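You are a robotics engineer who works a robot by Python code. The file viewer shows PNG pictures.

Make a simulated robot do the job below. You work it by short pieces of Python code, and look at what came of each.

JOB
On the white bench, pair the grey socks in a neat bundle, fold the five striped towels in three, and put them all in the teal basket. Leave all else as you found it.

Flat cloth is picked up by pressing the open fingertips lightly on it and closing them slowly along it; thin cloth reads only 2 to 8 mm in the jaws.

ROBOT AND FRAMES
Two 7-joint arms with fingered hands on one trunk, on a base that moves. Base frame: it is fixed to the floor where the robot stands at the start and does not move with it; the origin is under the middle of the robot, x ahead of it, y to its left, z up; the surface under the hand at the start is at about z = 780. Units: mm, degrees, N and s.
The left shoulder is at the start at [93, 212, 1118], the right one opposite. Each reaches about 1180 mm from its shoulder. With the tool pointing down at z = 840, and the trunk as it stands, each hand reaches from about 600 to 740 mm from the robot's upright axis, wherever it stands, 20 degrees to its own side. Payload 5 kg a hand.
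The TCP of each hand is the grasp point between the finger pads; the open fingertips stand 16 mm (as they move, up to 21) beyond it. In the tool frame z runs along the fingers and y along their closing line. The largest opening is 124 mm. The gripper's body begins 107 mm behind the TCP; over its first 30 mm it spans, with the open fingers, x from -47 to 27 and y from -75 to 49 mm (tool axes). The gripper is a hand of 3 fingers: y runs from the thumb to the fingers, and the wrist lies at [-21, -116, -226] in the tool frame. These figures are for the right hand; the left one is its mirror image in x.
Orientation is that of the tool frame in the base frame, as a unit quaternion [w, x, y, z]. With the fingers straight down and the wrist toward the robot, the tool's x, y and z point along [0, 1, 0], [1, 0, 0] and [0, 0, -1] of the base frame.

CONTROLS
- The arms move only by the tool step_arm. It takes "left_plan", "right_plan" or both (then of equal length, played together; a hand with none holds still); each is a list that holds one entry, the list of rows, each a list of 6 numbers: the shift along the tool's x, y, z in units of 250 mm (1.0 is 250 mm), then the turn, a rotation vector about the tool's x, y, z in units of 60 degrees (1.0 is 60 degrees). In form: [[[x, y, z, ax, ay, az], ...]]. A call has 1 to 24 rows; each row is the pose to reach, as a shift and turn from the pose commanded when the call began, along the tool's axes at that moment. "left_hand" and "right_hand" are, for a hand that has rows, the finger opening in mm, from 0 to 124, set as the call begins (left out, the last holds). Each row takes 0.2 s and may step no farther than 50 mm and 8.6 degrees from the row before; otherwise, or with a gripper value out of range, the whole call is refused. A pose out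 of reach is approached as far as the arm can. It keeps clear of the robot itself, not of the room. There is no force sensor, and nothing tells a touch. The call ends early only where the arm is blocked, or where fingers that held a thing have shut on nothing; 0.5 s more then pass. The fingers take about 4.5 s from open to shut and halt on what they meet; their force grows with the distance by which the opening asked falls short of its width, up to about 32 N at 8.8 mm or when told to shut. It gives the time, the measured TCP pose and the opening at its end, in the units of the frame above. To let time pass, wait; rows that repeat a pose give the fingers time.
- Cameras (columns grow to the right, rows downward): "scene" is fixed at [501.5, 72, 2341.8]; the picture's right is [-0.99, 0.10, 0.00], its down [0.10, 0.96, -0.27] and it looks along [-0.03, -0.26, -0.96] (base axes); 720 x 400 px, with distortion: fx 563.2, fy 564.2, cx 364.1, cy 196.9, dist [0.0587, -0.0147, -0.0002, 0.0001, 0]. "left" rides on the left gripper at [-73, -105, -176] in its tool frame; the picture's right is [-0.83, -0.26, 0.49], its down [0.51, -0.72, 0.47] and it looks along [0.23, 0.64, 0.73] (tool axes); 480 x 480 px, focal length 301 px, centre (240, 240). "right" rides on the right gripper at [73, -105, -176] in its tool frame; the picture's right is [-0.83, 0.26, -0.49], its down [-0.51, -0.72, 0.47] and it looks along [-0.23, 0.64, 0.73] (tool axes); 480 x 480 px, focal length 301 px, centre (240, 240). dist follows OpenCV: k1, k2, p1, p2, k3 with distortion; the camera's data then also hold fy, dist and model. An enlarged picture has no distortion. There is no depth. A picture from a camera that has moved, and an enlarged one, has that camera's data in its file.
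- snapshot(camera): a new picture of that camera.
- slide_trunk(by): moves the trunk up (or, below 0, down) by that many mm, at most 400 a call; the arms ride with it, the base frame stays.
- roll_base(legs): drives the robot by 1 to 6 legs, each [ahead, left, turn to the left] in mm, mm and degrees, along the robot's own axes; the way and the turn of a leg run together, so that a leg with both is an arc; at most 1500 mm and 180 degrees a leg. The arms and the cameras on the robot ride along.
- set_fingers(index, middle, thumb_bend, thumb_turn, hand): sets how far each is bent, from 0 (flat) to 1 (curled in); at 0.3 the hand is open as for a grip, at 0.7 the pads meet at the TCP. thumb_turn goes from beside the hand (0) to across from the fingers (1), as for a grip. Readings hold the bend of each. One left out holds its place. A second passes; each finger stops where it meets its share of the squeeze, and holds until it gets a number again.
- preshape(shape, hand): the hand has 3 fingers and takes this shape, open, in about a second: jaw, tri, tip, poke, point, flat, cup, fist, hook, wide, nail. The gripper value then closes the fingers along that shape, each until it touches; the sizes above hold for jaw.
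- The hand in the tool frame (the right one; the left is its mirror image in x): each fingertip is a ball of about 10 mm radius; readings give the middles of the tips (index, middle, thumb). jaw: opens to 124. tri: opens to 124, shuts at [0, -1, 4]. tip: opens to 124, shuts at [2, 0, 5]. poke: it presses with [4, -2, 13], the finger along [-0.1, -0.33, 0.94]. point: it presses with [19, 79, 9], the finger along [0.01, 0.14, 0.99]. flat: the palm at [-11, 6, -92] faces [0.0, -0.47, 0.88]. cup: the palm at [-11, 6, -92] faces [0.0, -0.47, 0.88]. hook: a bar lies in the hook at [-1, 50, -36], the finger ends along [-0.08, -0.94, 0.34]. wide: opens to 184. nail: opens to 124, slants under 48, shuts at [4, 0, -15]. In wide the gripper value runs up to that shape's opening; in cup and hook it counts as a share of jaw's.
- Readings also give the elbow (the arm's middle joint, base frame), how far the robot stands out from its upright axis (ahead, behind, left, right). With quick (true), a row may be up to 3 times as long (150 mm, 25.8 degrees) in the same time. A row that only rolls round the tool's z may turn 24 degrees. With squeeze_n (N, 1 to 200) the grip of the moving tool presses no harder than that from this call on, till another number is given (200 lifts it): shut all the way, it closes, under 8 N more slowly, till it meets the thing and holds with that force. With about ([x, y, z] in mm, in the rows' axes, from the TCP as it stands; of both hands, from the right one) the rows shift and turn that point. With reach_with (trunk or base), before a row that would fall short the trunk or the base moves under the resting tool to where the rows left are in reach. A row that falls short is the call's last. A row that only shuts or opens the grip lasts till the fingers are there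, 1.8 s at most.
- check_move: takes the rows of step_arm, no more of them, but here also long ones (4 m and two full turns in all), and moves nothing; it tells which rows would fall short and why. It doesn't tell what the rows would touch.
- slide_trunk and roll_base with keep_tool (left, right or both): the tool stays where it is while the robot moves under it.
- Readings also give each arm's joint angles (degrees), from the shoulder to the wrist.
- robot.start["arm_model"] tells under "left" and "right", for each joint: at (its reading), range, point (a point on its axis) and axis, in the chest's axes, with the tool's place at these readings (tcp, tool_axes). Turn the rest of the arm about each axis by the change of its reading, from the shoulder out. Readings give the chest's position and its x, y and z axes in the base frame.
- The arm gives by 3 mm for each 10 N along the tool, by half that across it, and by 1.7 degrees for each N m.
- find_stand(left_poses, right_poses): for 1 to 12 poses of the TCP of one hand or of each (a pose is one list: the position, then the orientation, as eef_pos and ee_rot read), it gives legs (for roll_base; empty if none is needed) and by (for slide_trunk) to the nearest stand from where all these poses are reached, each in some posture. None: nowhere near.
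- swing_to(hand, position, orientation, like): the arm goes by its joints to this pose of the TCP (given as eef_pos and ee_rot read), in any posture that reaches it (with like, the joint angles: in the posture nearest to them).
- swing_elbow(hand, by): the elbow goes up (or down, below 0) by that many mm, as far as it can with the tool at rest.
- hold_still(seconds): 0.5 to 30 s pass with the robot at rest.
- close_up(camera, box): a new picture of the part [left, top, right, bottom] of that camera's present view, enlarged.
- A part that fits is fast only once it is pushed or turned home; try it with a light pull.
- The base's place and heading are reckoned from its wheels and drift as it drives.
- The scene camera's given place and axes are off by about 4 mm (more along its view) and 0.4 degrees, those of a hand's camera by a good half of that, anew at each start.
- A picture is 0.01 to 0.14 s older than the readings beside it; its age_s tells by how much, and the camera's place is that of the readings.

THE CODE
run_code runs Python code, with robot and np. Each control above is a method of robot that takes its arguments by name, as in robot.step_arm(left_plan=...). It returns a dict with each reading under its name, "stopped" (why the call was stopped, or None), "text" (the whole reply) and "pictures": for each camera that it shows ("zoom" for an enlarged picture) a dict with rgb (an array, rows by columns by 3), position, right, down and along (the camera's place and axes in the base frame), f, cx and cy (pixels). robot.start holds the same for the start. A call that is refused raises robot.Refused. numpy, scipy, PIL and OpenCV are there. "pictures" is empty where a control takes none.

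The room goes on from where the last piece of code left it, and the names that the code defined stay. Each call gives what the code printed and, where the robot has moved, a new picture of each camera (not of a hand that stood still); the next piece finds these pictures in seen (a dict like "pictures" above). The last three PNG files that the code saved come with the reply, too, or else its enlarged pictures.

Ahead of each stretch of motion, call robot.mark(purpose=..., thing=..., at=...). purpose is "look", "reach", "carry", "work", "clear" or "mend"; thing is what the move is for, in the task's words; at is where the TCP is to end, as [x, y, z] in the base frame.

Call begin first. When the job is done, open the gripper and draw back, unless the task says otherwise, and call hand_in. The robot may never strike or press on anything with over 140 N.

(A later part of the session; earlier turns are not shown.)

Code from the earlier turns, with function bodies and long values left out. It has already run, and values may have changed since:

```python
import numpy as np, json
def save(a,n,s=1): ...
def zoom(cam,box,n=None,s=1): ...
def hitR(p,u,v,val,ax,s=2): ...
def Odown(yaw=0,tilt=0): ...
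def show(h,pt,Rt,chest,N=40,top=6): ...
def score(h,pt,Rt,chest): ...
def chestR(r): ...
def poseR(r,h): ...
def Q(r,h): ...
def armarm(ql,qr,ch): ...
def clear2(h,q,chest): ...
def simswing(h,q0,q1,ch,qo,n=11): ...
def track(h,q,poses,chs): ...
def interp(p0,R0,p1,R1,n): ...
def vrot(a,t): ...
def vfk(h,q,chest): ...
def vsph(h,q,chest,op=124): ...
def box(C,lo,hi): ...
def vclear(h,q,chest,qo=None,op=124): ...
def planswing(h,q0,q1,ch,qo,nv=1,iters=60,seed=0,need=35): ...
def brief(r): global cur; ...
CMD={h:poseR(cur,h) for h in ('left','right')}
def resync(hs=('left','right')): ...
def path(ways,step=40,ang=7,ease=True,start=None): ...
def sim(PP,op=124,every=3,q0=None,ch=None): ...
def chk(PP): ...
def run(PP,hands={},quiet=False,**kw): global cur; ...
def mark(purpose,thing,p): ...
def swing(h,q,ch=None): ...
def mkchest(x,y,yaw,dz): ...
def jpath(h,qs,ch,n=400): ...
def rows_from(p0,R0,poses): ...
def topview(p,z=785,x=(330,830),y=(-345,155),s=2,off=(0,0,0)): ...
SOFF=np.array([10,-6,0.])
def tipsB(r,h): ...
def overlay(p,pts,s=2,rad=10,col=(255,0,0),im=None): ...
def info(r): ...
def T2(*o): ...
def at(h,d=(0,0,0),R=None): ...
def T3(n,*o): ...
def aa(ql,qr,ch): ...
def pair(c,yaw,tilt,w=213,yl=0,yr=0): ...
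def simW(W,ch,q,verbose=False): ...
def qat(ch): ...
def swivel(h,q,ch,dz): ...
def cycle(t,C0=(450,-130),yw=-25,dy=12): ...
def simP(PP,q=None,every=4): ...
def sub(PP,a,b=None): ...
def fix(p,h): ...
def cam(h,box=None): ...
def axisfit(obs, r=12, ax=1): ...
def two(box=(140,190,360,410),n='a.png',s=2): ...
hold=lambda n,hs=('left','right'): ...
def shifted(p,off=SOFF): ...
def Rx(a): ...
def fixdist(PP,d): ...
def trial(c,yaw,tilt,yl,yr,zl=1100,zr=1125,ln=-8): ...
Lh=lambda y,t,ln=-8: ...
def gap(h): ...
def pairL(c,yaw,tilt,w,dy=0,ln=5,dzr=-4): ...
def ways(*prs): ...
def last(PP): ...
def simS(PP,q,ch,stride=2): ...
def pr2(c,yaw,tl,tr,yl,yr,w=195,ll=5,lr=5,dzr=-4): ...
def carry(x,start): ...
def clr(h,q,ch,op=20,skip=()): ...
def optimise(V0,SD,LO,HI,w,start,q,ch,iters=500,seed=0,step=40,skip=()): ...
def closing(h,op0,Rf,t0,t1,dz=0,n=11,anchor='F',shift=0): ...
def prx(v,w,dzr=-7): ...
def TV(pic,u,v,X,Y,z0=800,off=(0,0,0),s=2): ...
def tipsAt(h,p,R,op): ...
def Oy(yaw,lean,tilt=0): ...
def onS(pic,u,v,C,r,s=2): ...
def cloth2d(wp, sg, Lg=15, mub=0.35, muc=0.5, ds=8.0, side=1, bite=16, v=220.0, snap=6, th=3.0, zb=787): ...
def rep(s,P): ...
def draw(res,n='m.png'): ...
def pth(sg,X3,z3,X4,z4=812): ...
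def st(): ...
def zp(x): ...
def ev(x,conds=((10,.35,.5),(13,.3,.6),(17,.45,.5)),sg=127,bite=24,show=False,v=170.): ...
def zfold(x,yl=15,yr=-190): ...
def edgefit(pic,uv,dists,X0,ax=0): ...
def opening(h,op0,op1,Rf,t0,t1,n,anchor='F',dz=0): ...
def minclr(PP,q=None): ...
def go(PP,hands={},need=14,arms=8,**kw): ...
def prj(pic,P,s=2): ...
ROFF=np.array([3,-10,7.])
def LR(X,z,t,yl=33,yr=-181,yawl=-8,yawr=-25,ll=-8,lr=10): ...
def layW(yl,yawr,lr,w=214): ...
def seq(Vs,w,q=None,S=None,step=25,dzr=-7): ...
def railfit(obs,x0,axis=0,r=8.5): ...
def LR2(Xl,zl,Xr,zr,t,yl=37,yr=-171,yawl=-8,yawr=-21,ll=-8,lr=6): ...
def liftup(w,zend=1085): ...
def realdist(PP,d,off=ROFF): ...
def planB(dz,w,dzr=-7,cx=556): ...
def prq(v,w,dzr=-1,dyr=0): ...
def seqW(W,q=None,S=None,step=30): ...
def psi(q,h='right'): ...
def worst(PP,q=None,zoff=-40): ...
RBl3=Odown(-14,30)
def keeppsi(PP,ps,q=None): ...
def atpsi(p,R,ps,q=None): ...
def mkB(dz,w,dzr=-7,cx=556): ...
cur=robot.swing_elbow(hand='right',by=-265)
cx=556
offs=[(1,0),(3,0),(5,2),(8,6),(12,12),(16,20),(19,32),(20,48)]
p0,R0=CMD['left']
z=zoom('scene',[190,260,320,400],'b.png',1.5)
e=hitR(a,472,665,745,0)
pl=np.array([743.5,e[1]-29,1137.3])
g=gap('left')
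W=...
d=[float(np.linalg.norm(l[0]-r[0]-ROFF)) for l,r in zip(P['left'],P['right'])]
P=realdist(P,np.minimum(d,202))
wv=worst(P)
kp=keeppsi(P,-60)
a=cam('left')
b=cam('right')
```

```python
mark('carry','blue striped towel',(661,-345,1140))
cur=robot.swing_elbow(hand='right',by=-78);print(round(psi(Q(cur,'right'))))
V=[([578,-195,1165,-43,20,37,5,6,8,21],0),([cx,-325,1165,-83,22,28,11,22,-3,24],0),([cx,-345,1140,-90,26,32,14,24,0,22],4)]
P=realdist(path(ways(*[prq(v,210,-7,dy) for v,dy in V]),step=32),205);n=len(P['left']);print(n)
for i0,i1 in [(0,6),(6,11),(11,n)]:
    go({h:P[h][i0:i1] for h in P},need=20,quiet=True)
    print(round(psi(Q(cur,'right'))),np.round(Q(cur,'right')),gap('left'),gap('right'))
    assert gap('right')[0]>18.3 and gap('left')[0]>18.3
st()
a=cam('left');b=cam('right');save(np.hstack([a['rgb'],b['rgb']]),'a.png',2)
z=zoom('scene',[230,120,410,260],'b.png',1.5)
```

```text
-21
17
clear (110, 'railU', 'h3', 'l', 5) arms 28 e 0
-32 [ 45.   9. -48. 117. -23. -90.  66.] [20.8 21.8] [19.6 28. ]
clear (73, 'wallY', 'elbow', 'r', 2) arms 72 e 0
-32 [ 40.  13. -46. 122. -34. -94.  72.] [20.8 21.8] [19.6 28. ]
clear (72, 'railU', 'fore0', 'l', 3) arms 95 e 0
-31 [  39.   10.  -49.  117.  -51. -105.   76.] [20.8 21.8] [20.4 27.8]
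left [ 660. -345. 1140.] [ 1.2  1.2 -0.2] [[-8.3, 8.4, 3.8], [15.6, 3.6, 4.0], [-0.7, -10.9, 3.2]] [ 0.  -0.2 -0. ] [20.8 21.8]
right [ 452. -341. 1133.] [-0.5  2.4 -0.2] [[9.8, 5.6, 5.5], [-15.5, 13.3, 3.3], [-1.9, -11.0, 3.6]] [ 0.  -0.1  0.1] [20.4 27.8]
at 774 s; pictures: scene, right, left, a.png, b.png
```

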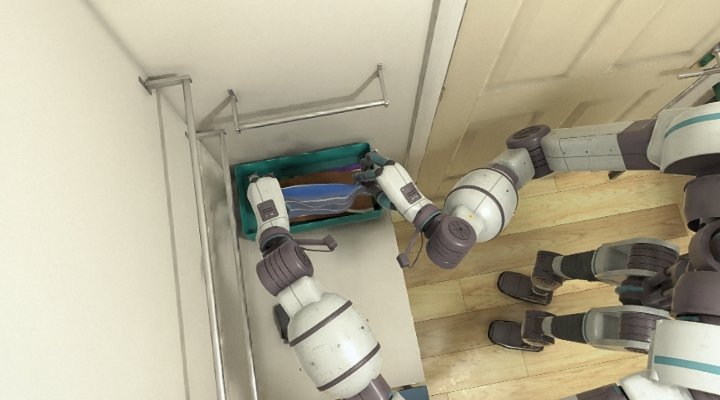

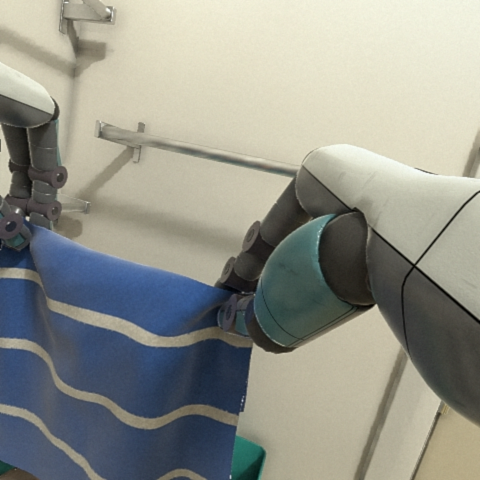

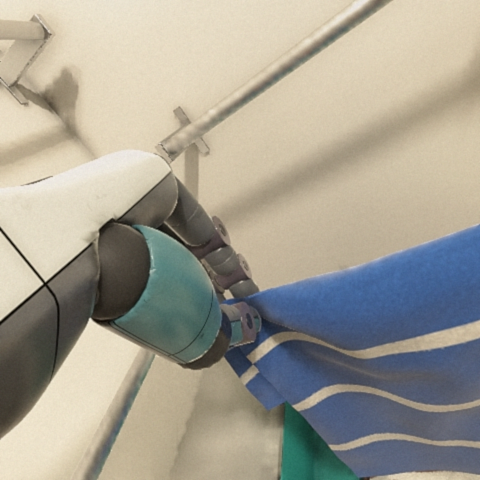

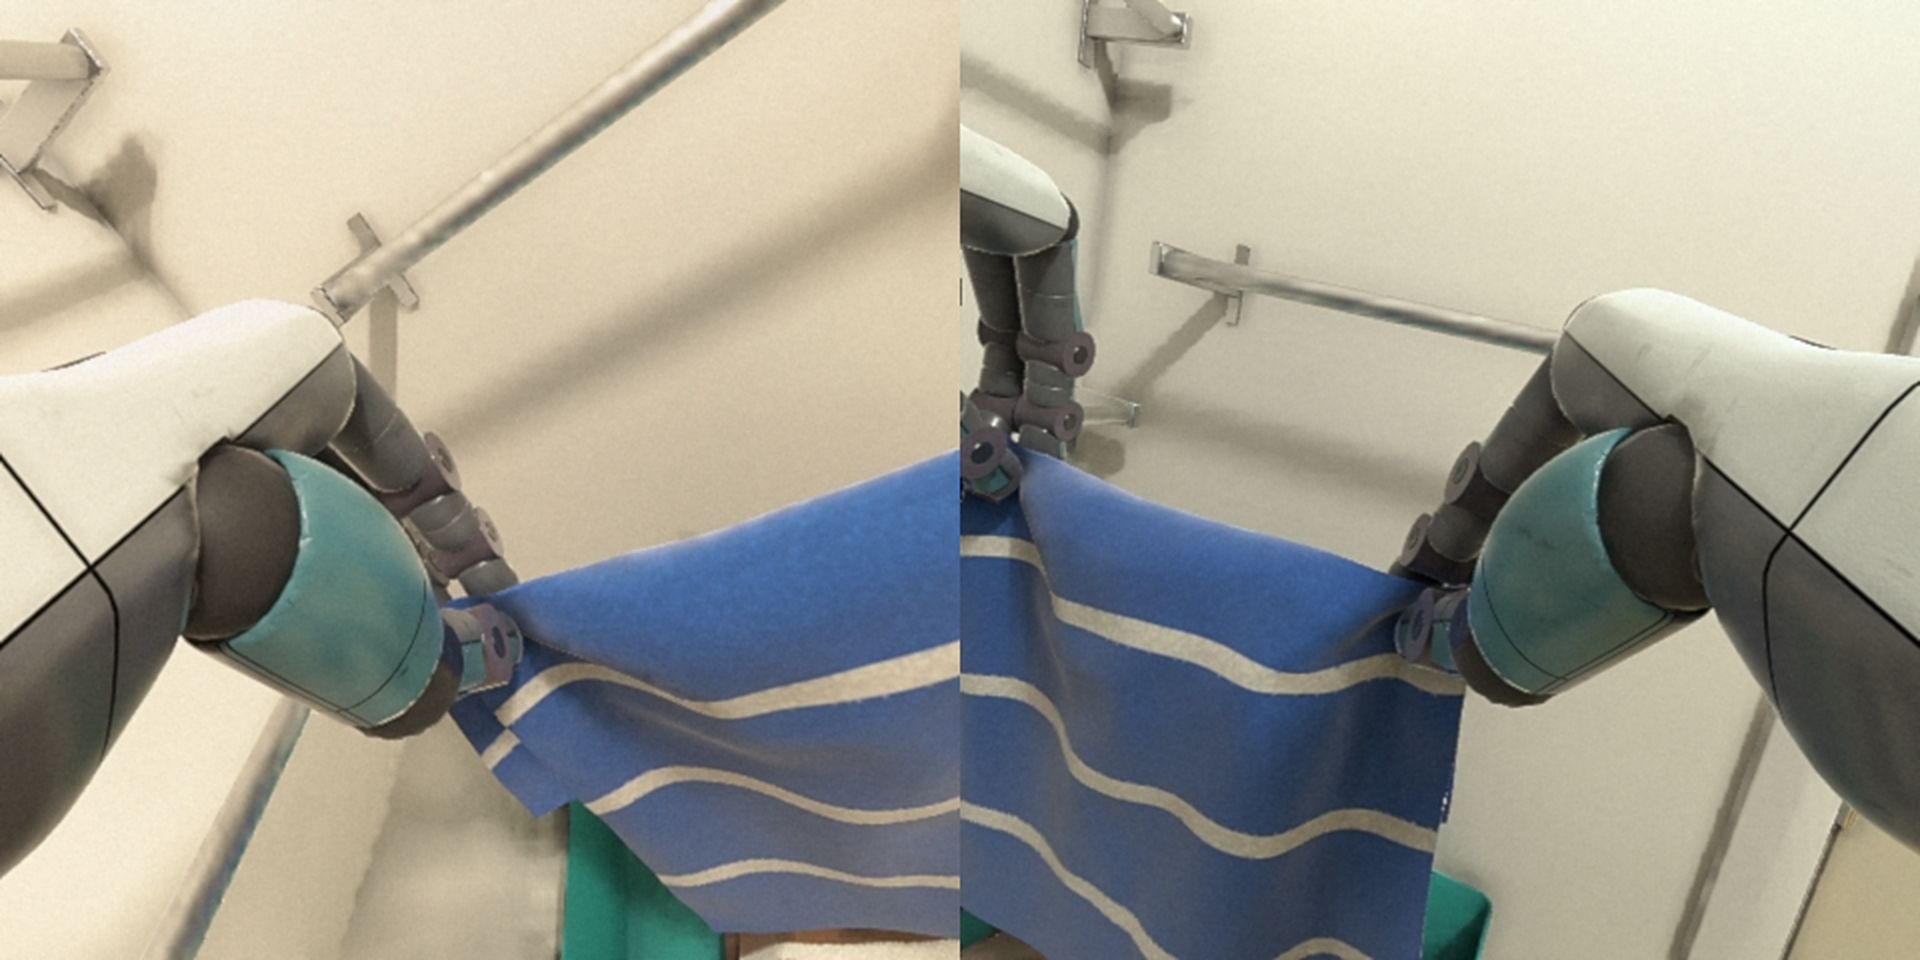

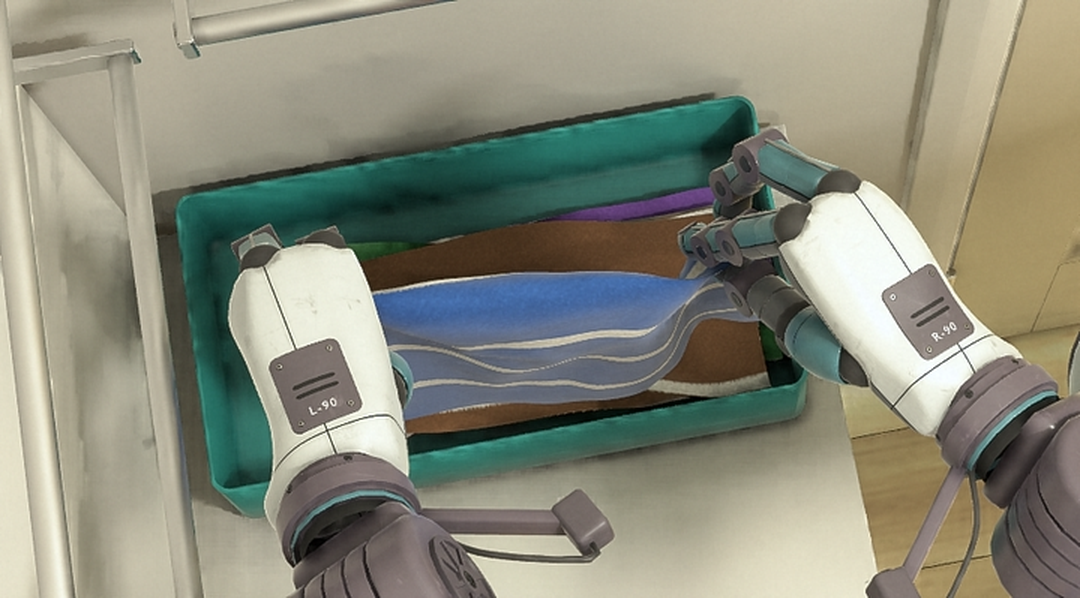

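```python
for nm,(u,v),zz in [('hem',(410,420),883),('hem',(520,402),883),('hem',(630,395),883),('hem',(690,340),883),('hem',(755,320),883)]:
    print(nm,np.round(hitR(z,u,v,zz,2,1.5)+SOFF))
V=[([cx,-340,1110,-90,32,34,11,7,2,4],10)]
P=path(ways(*[prq(v,211,-7,dy) for v,dy in V]),step=12);P=realdist(P,np.linspace(205.5,208,len(P['left'])))
mark('work','blue striped towel',P['left'][-1][0])
go(P);st()
a=cam('left');b=cam('right');save(np.hstack([a['rgb'],b['rgb']]),'a.png',2)
z=zoom('scene',[230,120,410,260],'b.png',1.5)
```

```text
hem [ 649. -345.  883.]
hem [ 580. -344.  883.]
hem [ 512. -336.  883.]
hem [ 469. -365.  883.]
hem [ 427. -370.  883.]
clear (64, 'railL', 'h3', 'l', 5) arms 32 e 0
t 775.7 stopped: None | base [-129.4, -28.4, -20.1] trunk [-558.0, 5.0]
  left pR [ 662.6 -338.7 1109.9] z [0.07, -0.52, -0.85] y [0.18, -0.83, 0.52] open 0.9 q [ 70  36 -61  79  98 -34 -33] elb [ 404.  248. 1201.]
  right pR [ 449.6 -328.  1102.8] z [0.12, -0.55, -0.82] y [0.06, -0.82, 0.56] open 0.0 q [  38   -5  -41  102  -65 -115   61] elb [  56. -263.  980.]
left [ 661.5 -340.  1110. ] [ 1.1  1.3 -0.1] [[-8.3, 8.4, 3.8], [15.6, 3.6, 4.0], [-0.7, -10.9, 3.2]] [0.1 0.1 0.1] [20.8 21.8]
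right [ 450.5 -330.  1103. ] [-0.9  2.  -0.2] [[9.8, 5.6, 5.5], [-15.5, 13.3, 3.3], [-1.9, -11.0, 3.6]] [ 0.1  0.2 -0.1] [20.4 27.8]
at 776 s; pictures: scene, right, left, a.png, b.png
```

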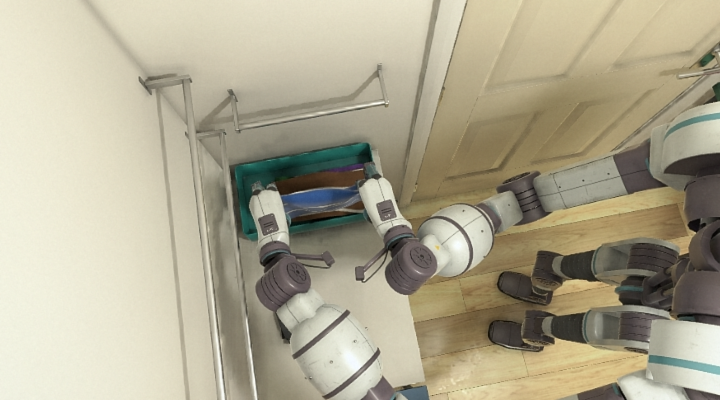

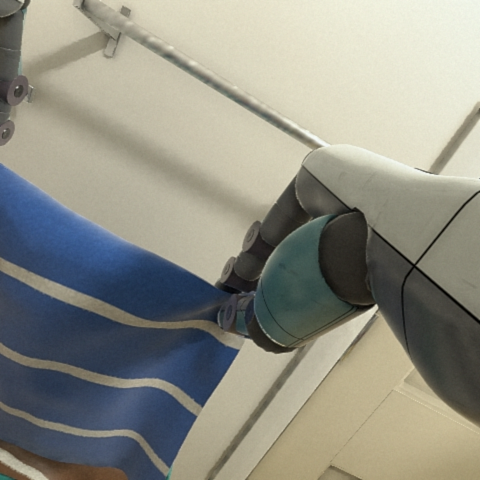

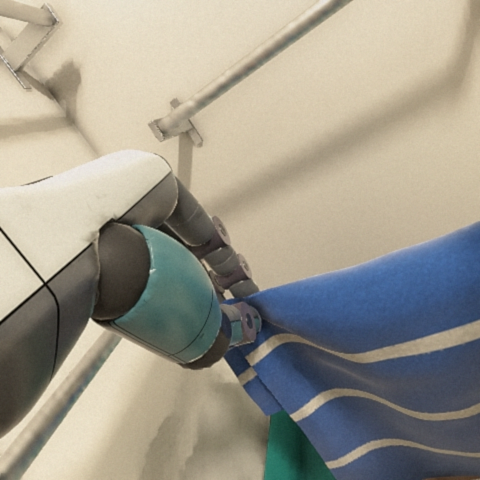

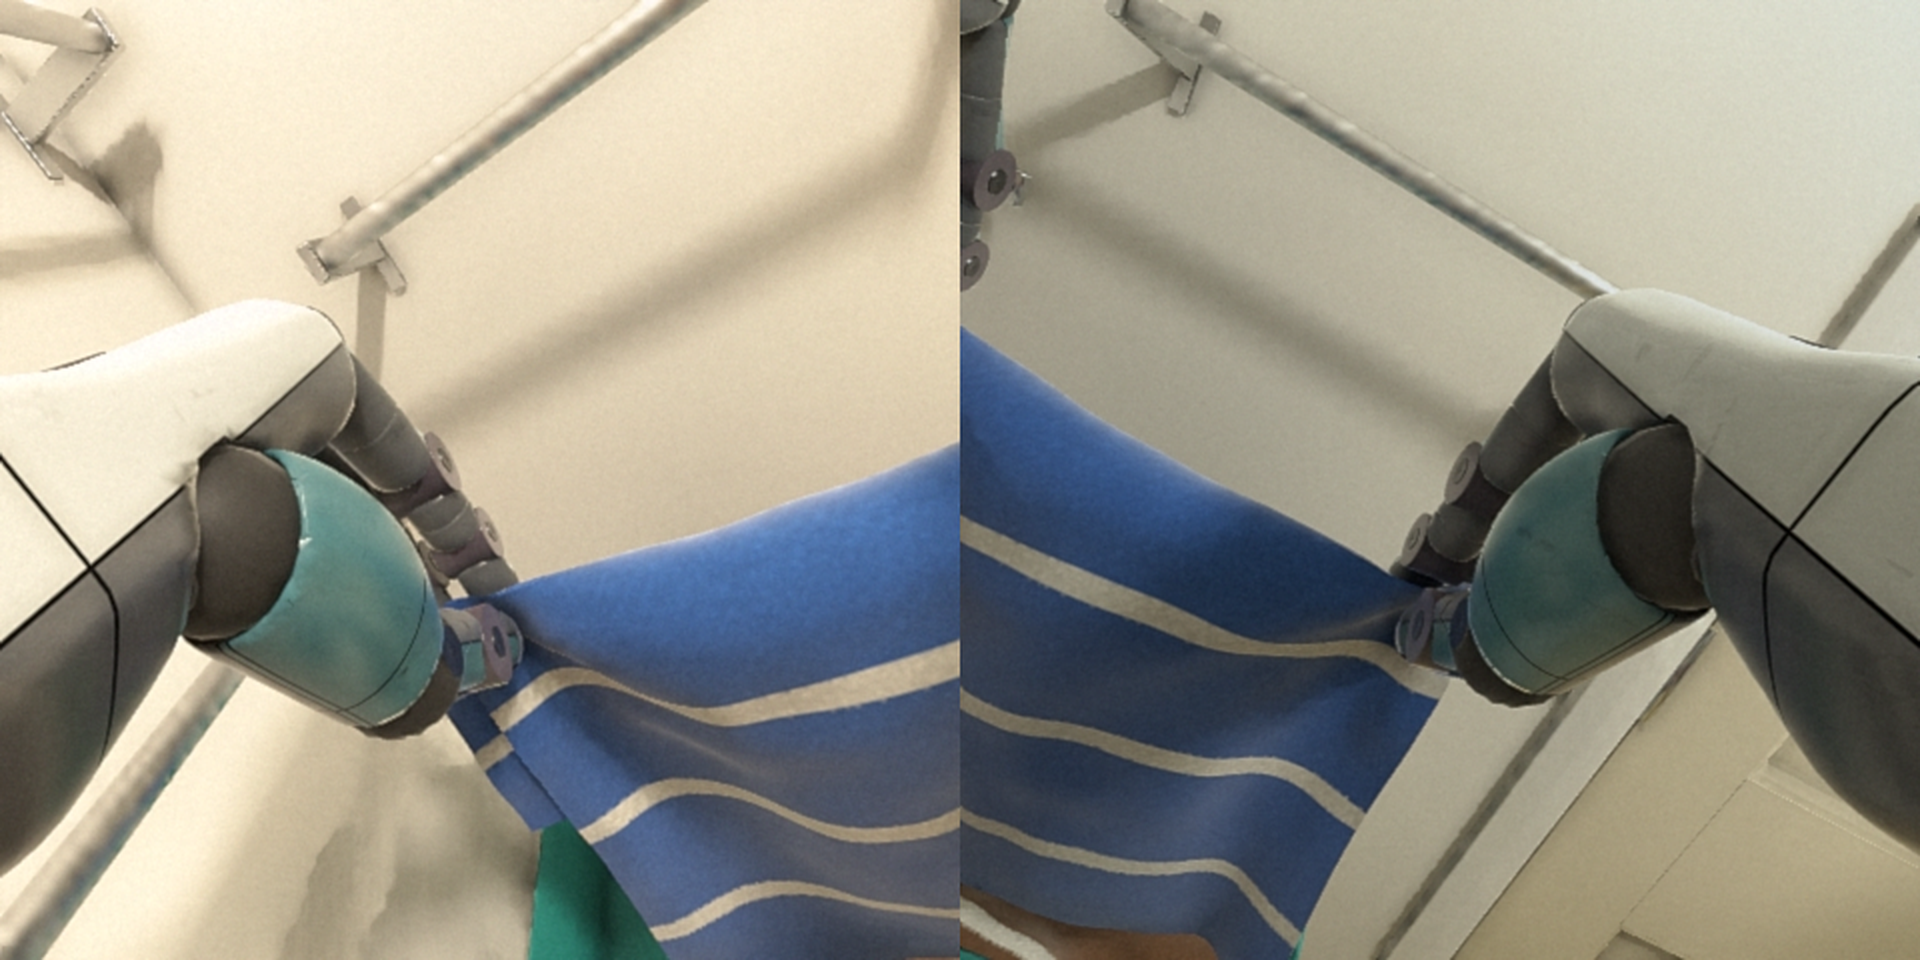

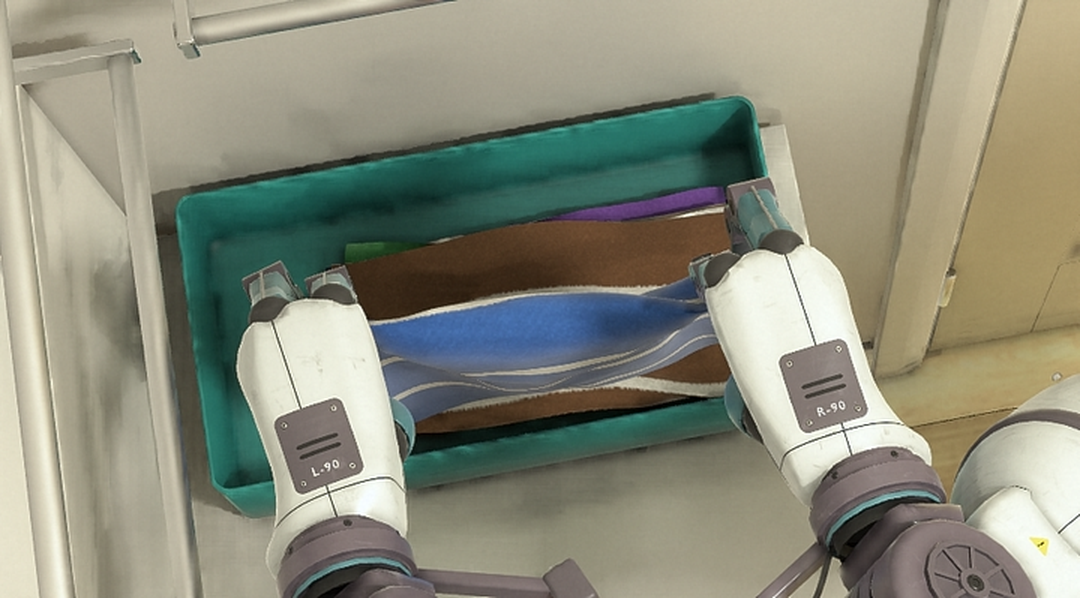

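```python
V=[([cx,-342,1086,-90,33,35,11,7,3,4],12),([cx,-368,1059,-90,38,39,12,8,4,4],10),([cx,-409,1023,-90,42,42,12,9,5,4],7),([cx,-484,965,-90,45,45,13,10,6,3],4)]
P=realdist(path(ways(*[prq(v,211,-7,dy) for v,dy in V]),step=18),208);print(len(P['left']))
mark('work','blue striped towel',P['left'][-1][0])
go(P);st()
a=cam('left');b=cam('right');save(np.hstack([a['rgb'],b['rgb']]),'a.png',2)
z=zoom('scene',[230,120,410,260],'b.png',1.5)
```

```text
15
clear (28, 'railL', 'h3', 'l', 6) arms 32 e 0
t 779.6 stopped: None | base [-129.4, -28.3, -20.1] trunk [-558.0, 5.0]
  left pR [ 662.8 -481.7  964.2] z [0.08, -0.69, -0.72] y [0.23, -0.69, 0.68] open 0.9 q [ 58  12 -45  53 112 -29 -70] elb [ 337.   81. 1086.]
  right pR [ 449.4 -477.4  957.3] z [0.16, -0.69, -0.7] y [0.08, -0.7, 0.71] open 0.0 q [ 33  11 -41  93 -60 -99  80] elb [ -37. -366.  954.]
left [ 661.5 -484.   965. ] [ 1.3  2.3 -0.8] [[-8.3, 8.4, 3.8], [15.6, 3.6, 4.0], [-0.7, -10.9, 3.2]] [ 0.3 -0.1 -0.1] [20.8 21.8]
right [ 450.5 -480.   958. ] [-1.1  2.6 -0.7] [[9.8, 5.6, 5.5], [-15.5, 13.3, 3.3], [-1.9, -11.0, 3.6]] [ 0.3 -0.2 -0.1] [20.4 27.8]
at 780 s; pictures: scene, right, left, a.png, b.png
```

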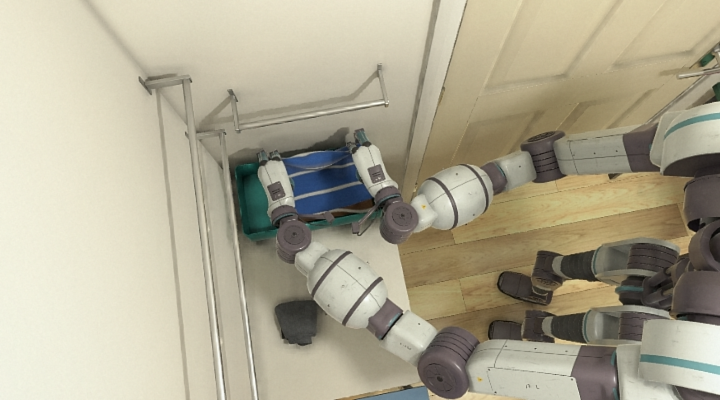

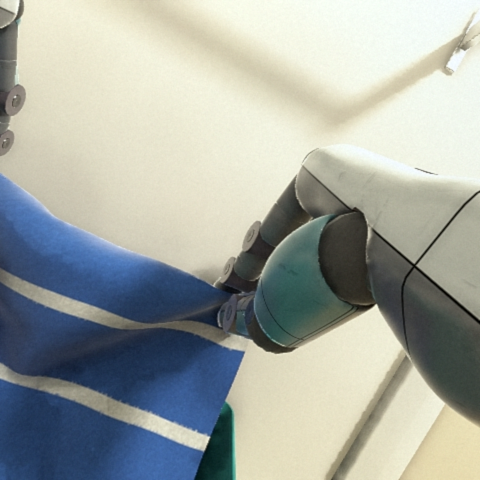

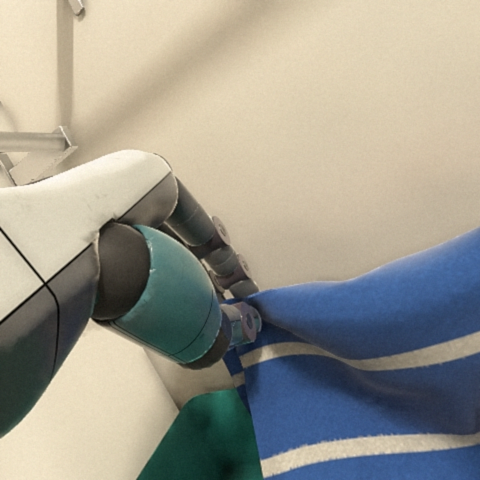

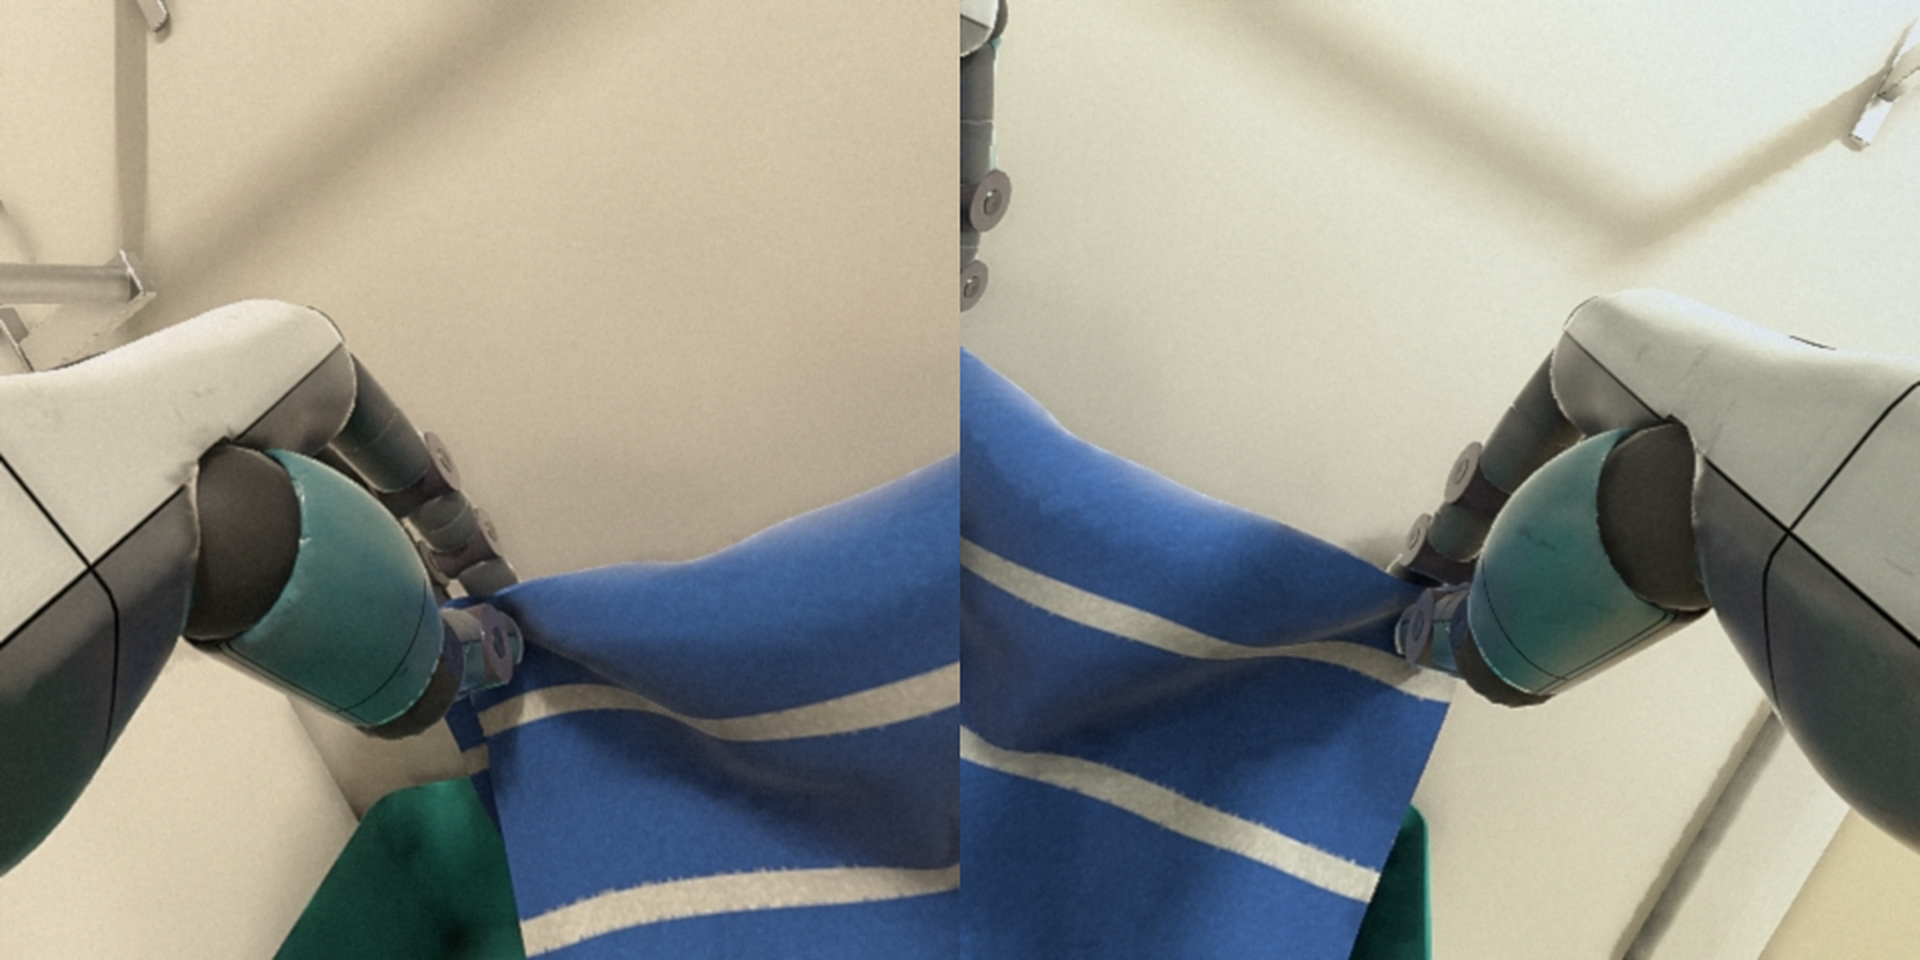

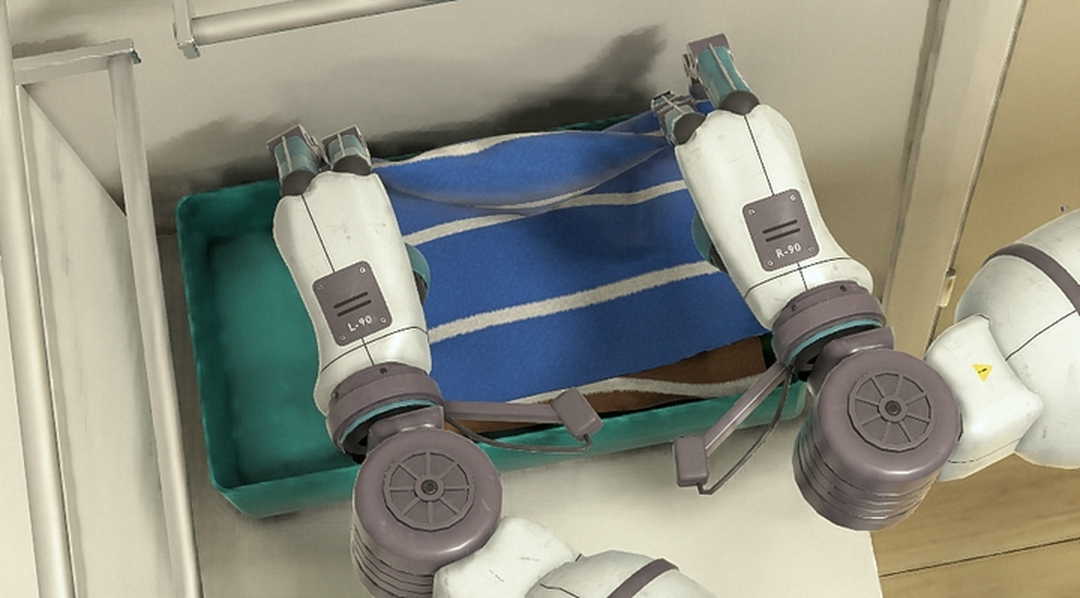

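```python
for nm,(u,v),zz in [('hem',(500,402),840),('hem',(640,372),840),('hem',(765,332),840),('s5',(432,335),841),('s5',(570,302),841),('s5',(715,266),841),('s4',(412,240),855),('s4',(682,184),855)]:
    print(nm,np.round(hitR(z,u,v,zz,2,1.5)+SOFF))
z2=zoom('scene',[280,125,370,175],'a.png',1.5)
```

```text
hem [ 595. -357.  840.]
hem [ 503. -361.  840.]
hem [ 419. -373.  840.]
s5 [ 631. -409.  841.]
s5 [ 540. -415.  841.]
s5 [ 443. -422.  841.]
s4 [ 633. -470.  855.]
s4 [ 455. -477.  855.]
at 780 s; pictures: a.png
```

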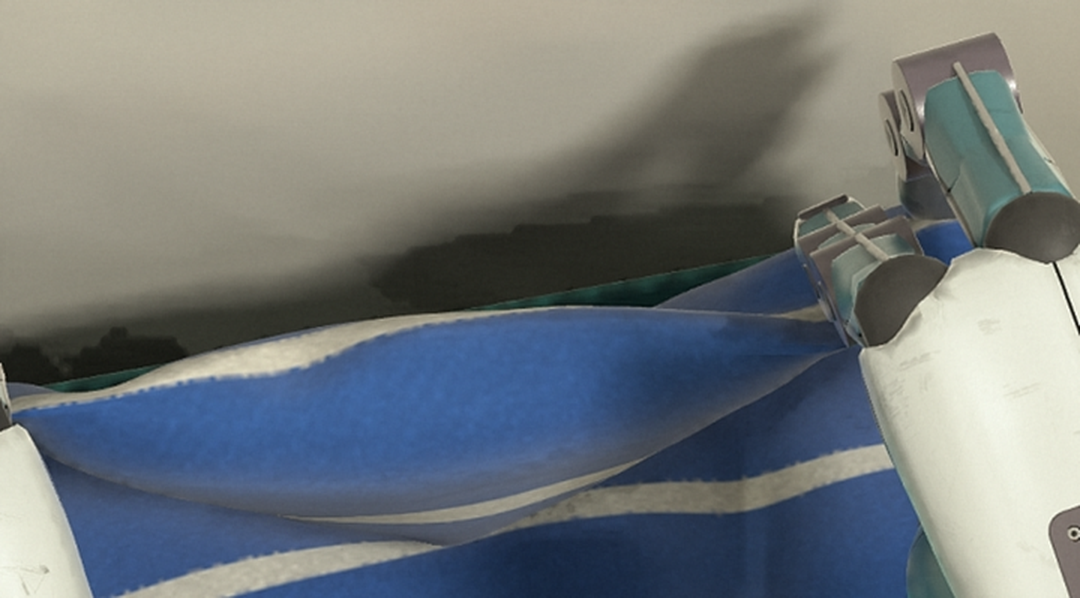

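```python
V=[([cx,-473,948,-90,36,38,15,12,3,2],3),([cx,-435,905,-90,16,16,14,15,-1,2],2),([cx,-394,863,-90,0,-2,17,18,-3,1],2)]
P=realdist(path(ways(*[prq(v,211,-7,dy) for v,dy in V]),step=18),208);print(len(P['left']))
mark('work','blue striped towel',P['left'][-1][0])
go(P);st()
a=cam('left');b=cam('right');save(np.hstack([a['rgb'],b['rgb']]),'a.png',2)
z=zoom('scene',[230,120,410,260],'b.png',1.5)
```

```text
10
clear (41, 'basket', 'th', 'r', 9) arms 33 e 0
t 782.5 stopped: None | base [-129.4, -28.4, -20.1] trunk [-558.0, 5.0]
  left pR [ 663.1 -391.5  862.9] z [0.06, 0.0, -1.0] y [0.29, -0.96, 0.01] open 0.9 q [ 76  17 -84  53  80 -39 -17] elb [ 402.   84. 1199.]
  right pR [ 450.3 -389.2  856. ] z [0.0, 0.03, -1.0] y [0.31, -0.95, -0.03] open 0.0 q [  30    2  -24   95  -23 -100   64] elb [ -26. -303.  942.]
left [ 661.4 -394.   863. ] [ 1.7  2.5 -0.1] [[-8.3, 8.4, 3.8], [15.6, 3.6, 4.0], [-0.7, -10.9, 3.2]] [ 0.1 -0.2  0.1] [20.8 21.8]
right [ 450.6 -392.   856. ] [-0.2  2.8  0. ] [[9.8, 5.6, 5.5], [-15.5, 13.3, 3.3], [-1.6, -10.1, 3.0]] [ 0.1  0.2 -0. ] [19.6 27.2]
at 782 s; pictures: scene, right, left, a.png, b.png
```

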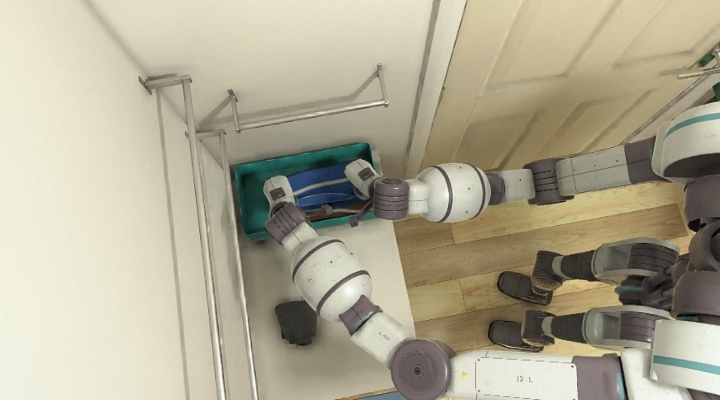

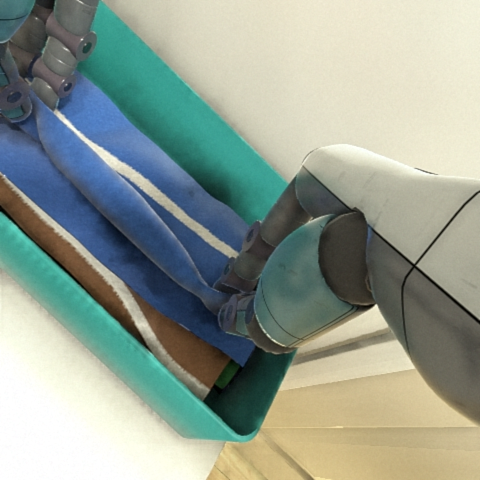

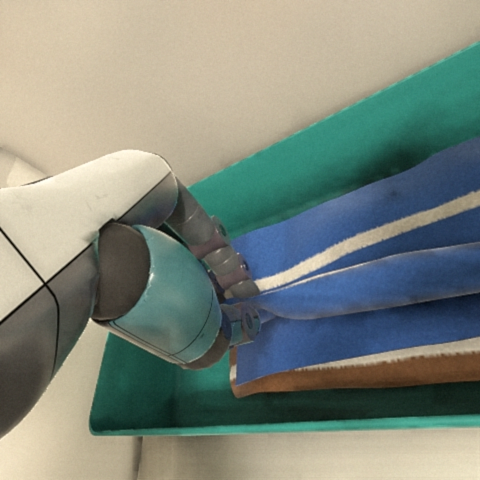

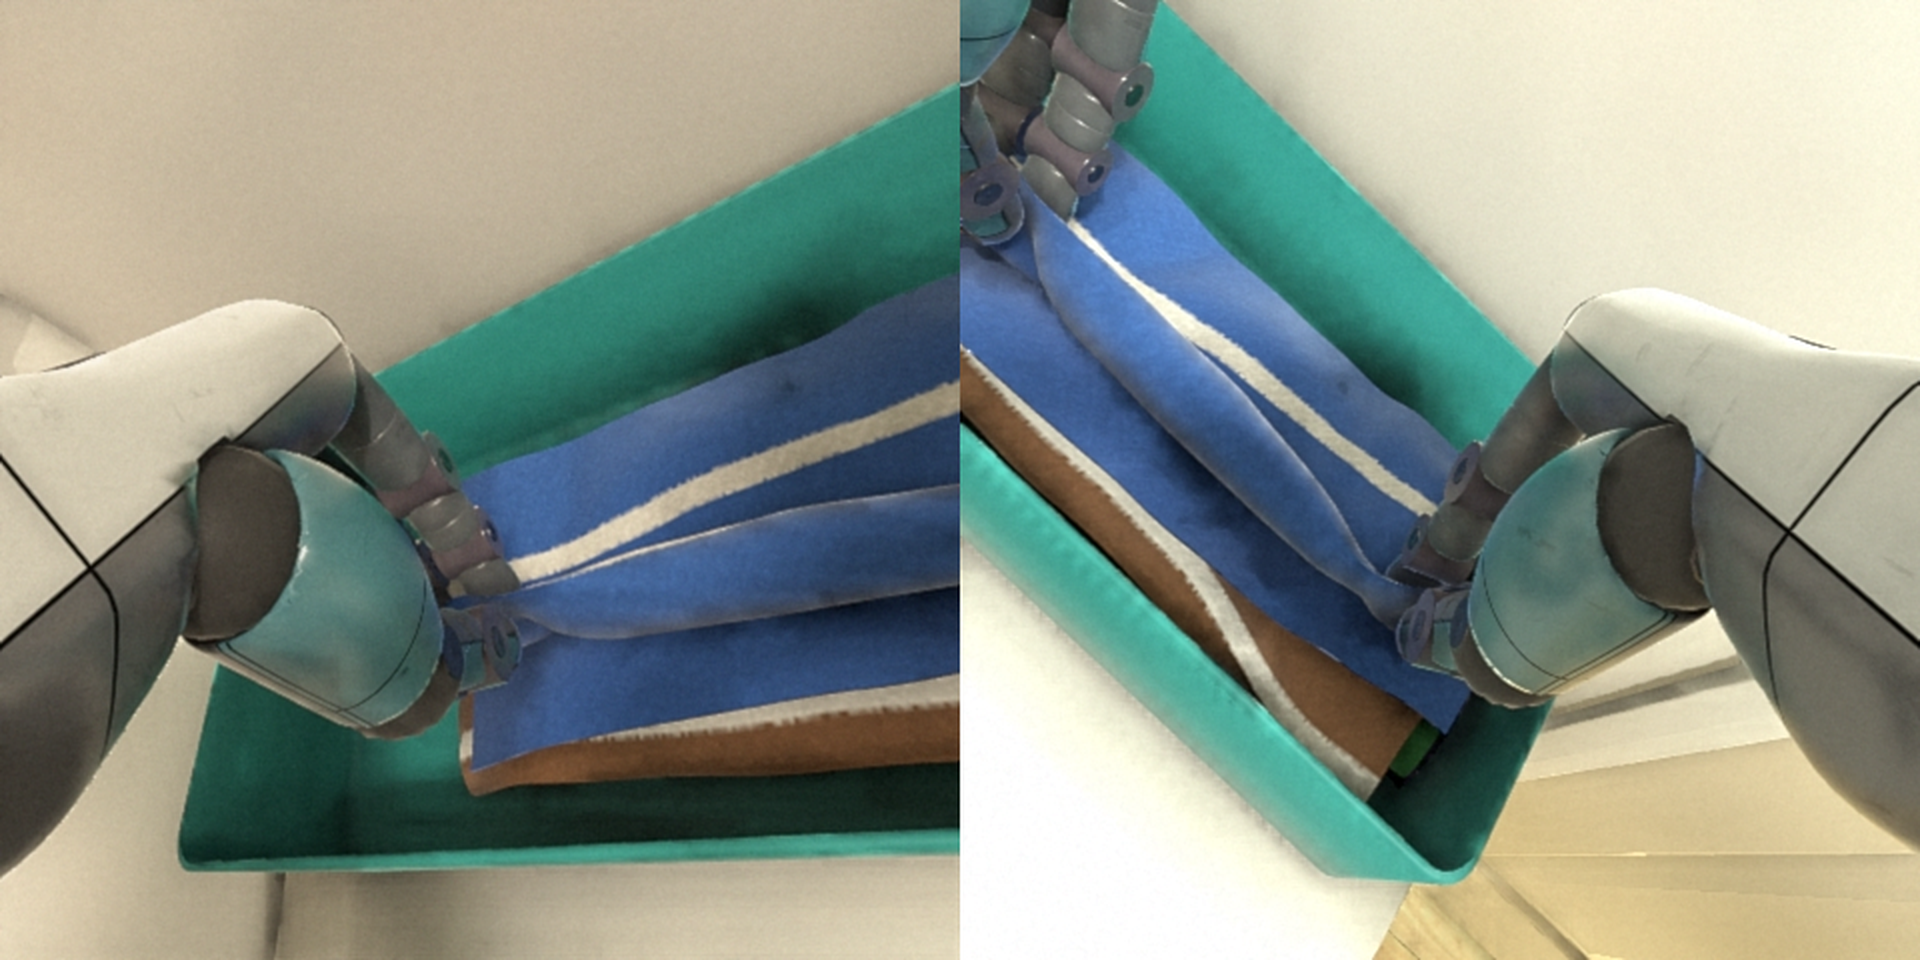

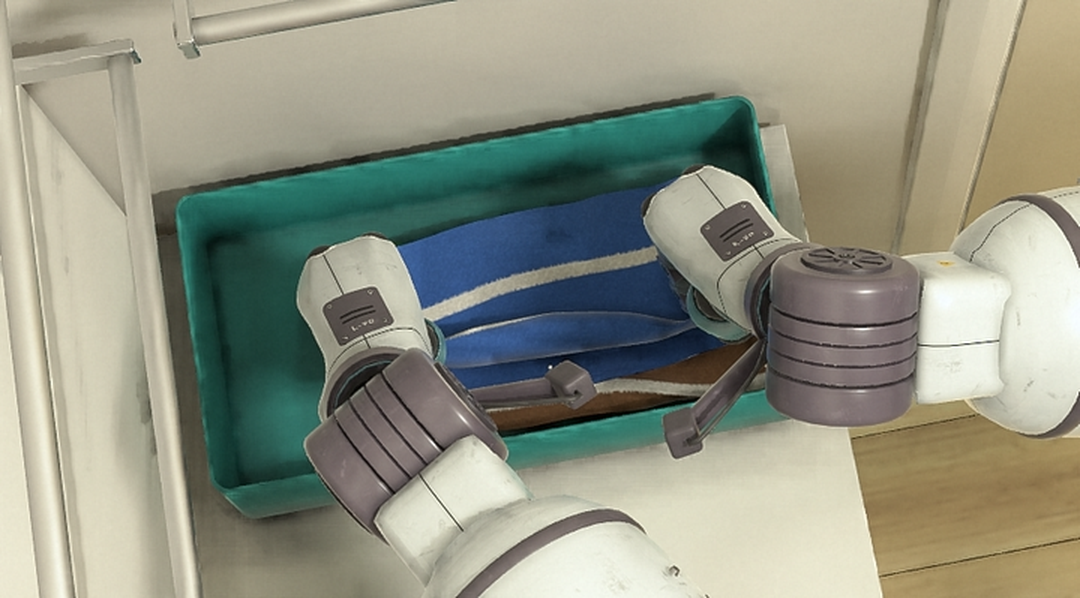

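```python
P={h:[at(h,(0,y,z_)) for y,z_ in offs] for h in CMD}
S={h:P[h][-1] for h in P}
P2=path({'left':[((645,-305,1000),Odown(-66,16))],'right':[((430,-345,1010),Oy(-62,12,25))]},start=S,step=34)
P={h:P[h]+P2[h] for h in P}
mark('clear','blue striped towel',P['left'][-1][0])
go(P,{'left':20,'right':20},need=10);st();print(round(psi(Q(cur,'right'))))
a=cam('left');b=cam('right');save(np.hstack([a['rgb'],b['rgb']]),'a.png',2)
z=zoom('scene',[230,120,410,260],'b.png',1.5)
zs=zoom('scene',[255,285,345,360],'c.png',1.5)
```

```text
clear (39, 'basket', 'th', 'r', 1) arms 33 e 0
t 785.9 stopped: None | base [-129.4, -28.4, -20.1] trunk [-558.0, 5.0]
  left pR [ 646.9 -302.9  999.3] z [0.12, -0.25, -0.96] y [0.39, -0.88, 0.28] open 20.9 q [ 76  39 -79  85  67 -33   7] elb [ 412.  265. 1231.]
  right pR [ 429.1 -342.6 1010.1] z [0.36, -0.29, -0.89] y [0.34, -0.84, 0.41] open 19.8 q [ 27   8 -38 116 -40 -98  68] elb [ -65. -331.  933.]
left [ 645. -305. 1000.] [ 1.9  2.1 -0.7] [[-8.5, 20.3, 5.0], [16.0, 19.8, 5.1], [0.1, -21.3, 1.7]] [ 0.2 -0.3 -0. ] [42.6 44.2]
right [ 430. -345. 1010.] [-0.9  2.4  0.1] [[8.3, 19.6, 4.8], [-15.6, 19.3, 4.7], [0.1, -21.1, 2.8]] [-0.1  0.1 -0.4] [41.6 43.4]
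-19
at 786 s; pictures: scene, right, left, a.png, b.png, c.png
```

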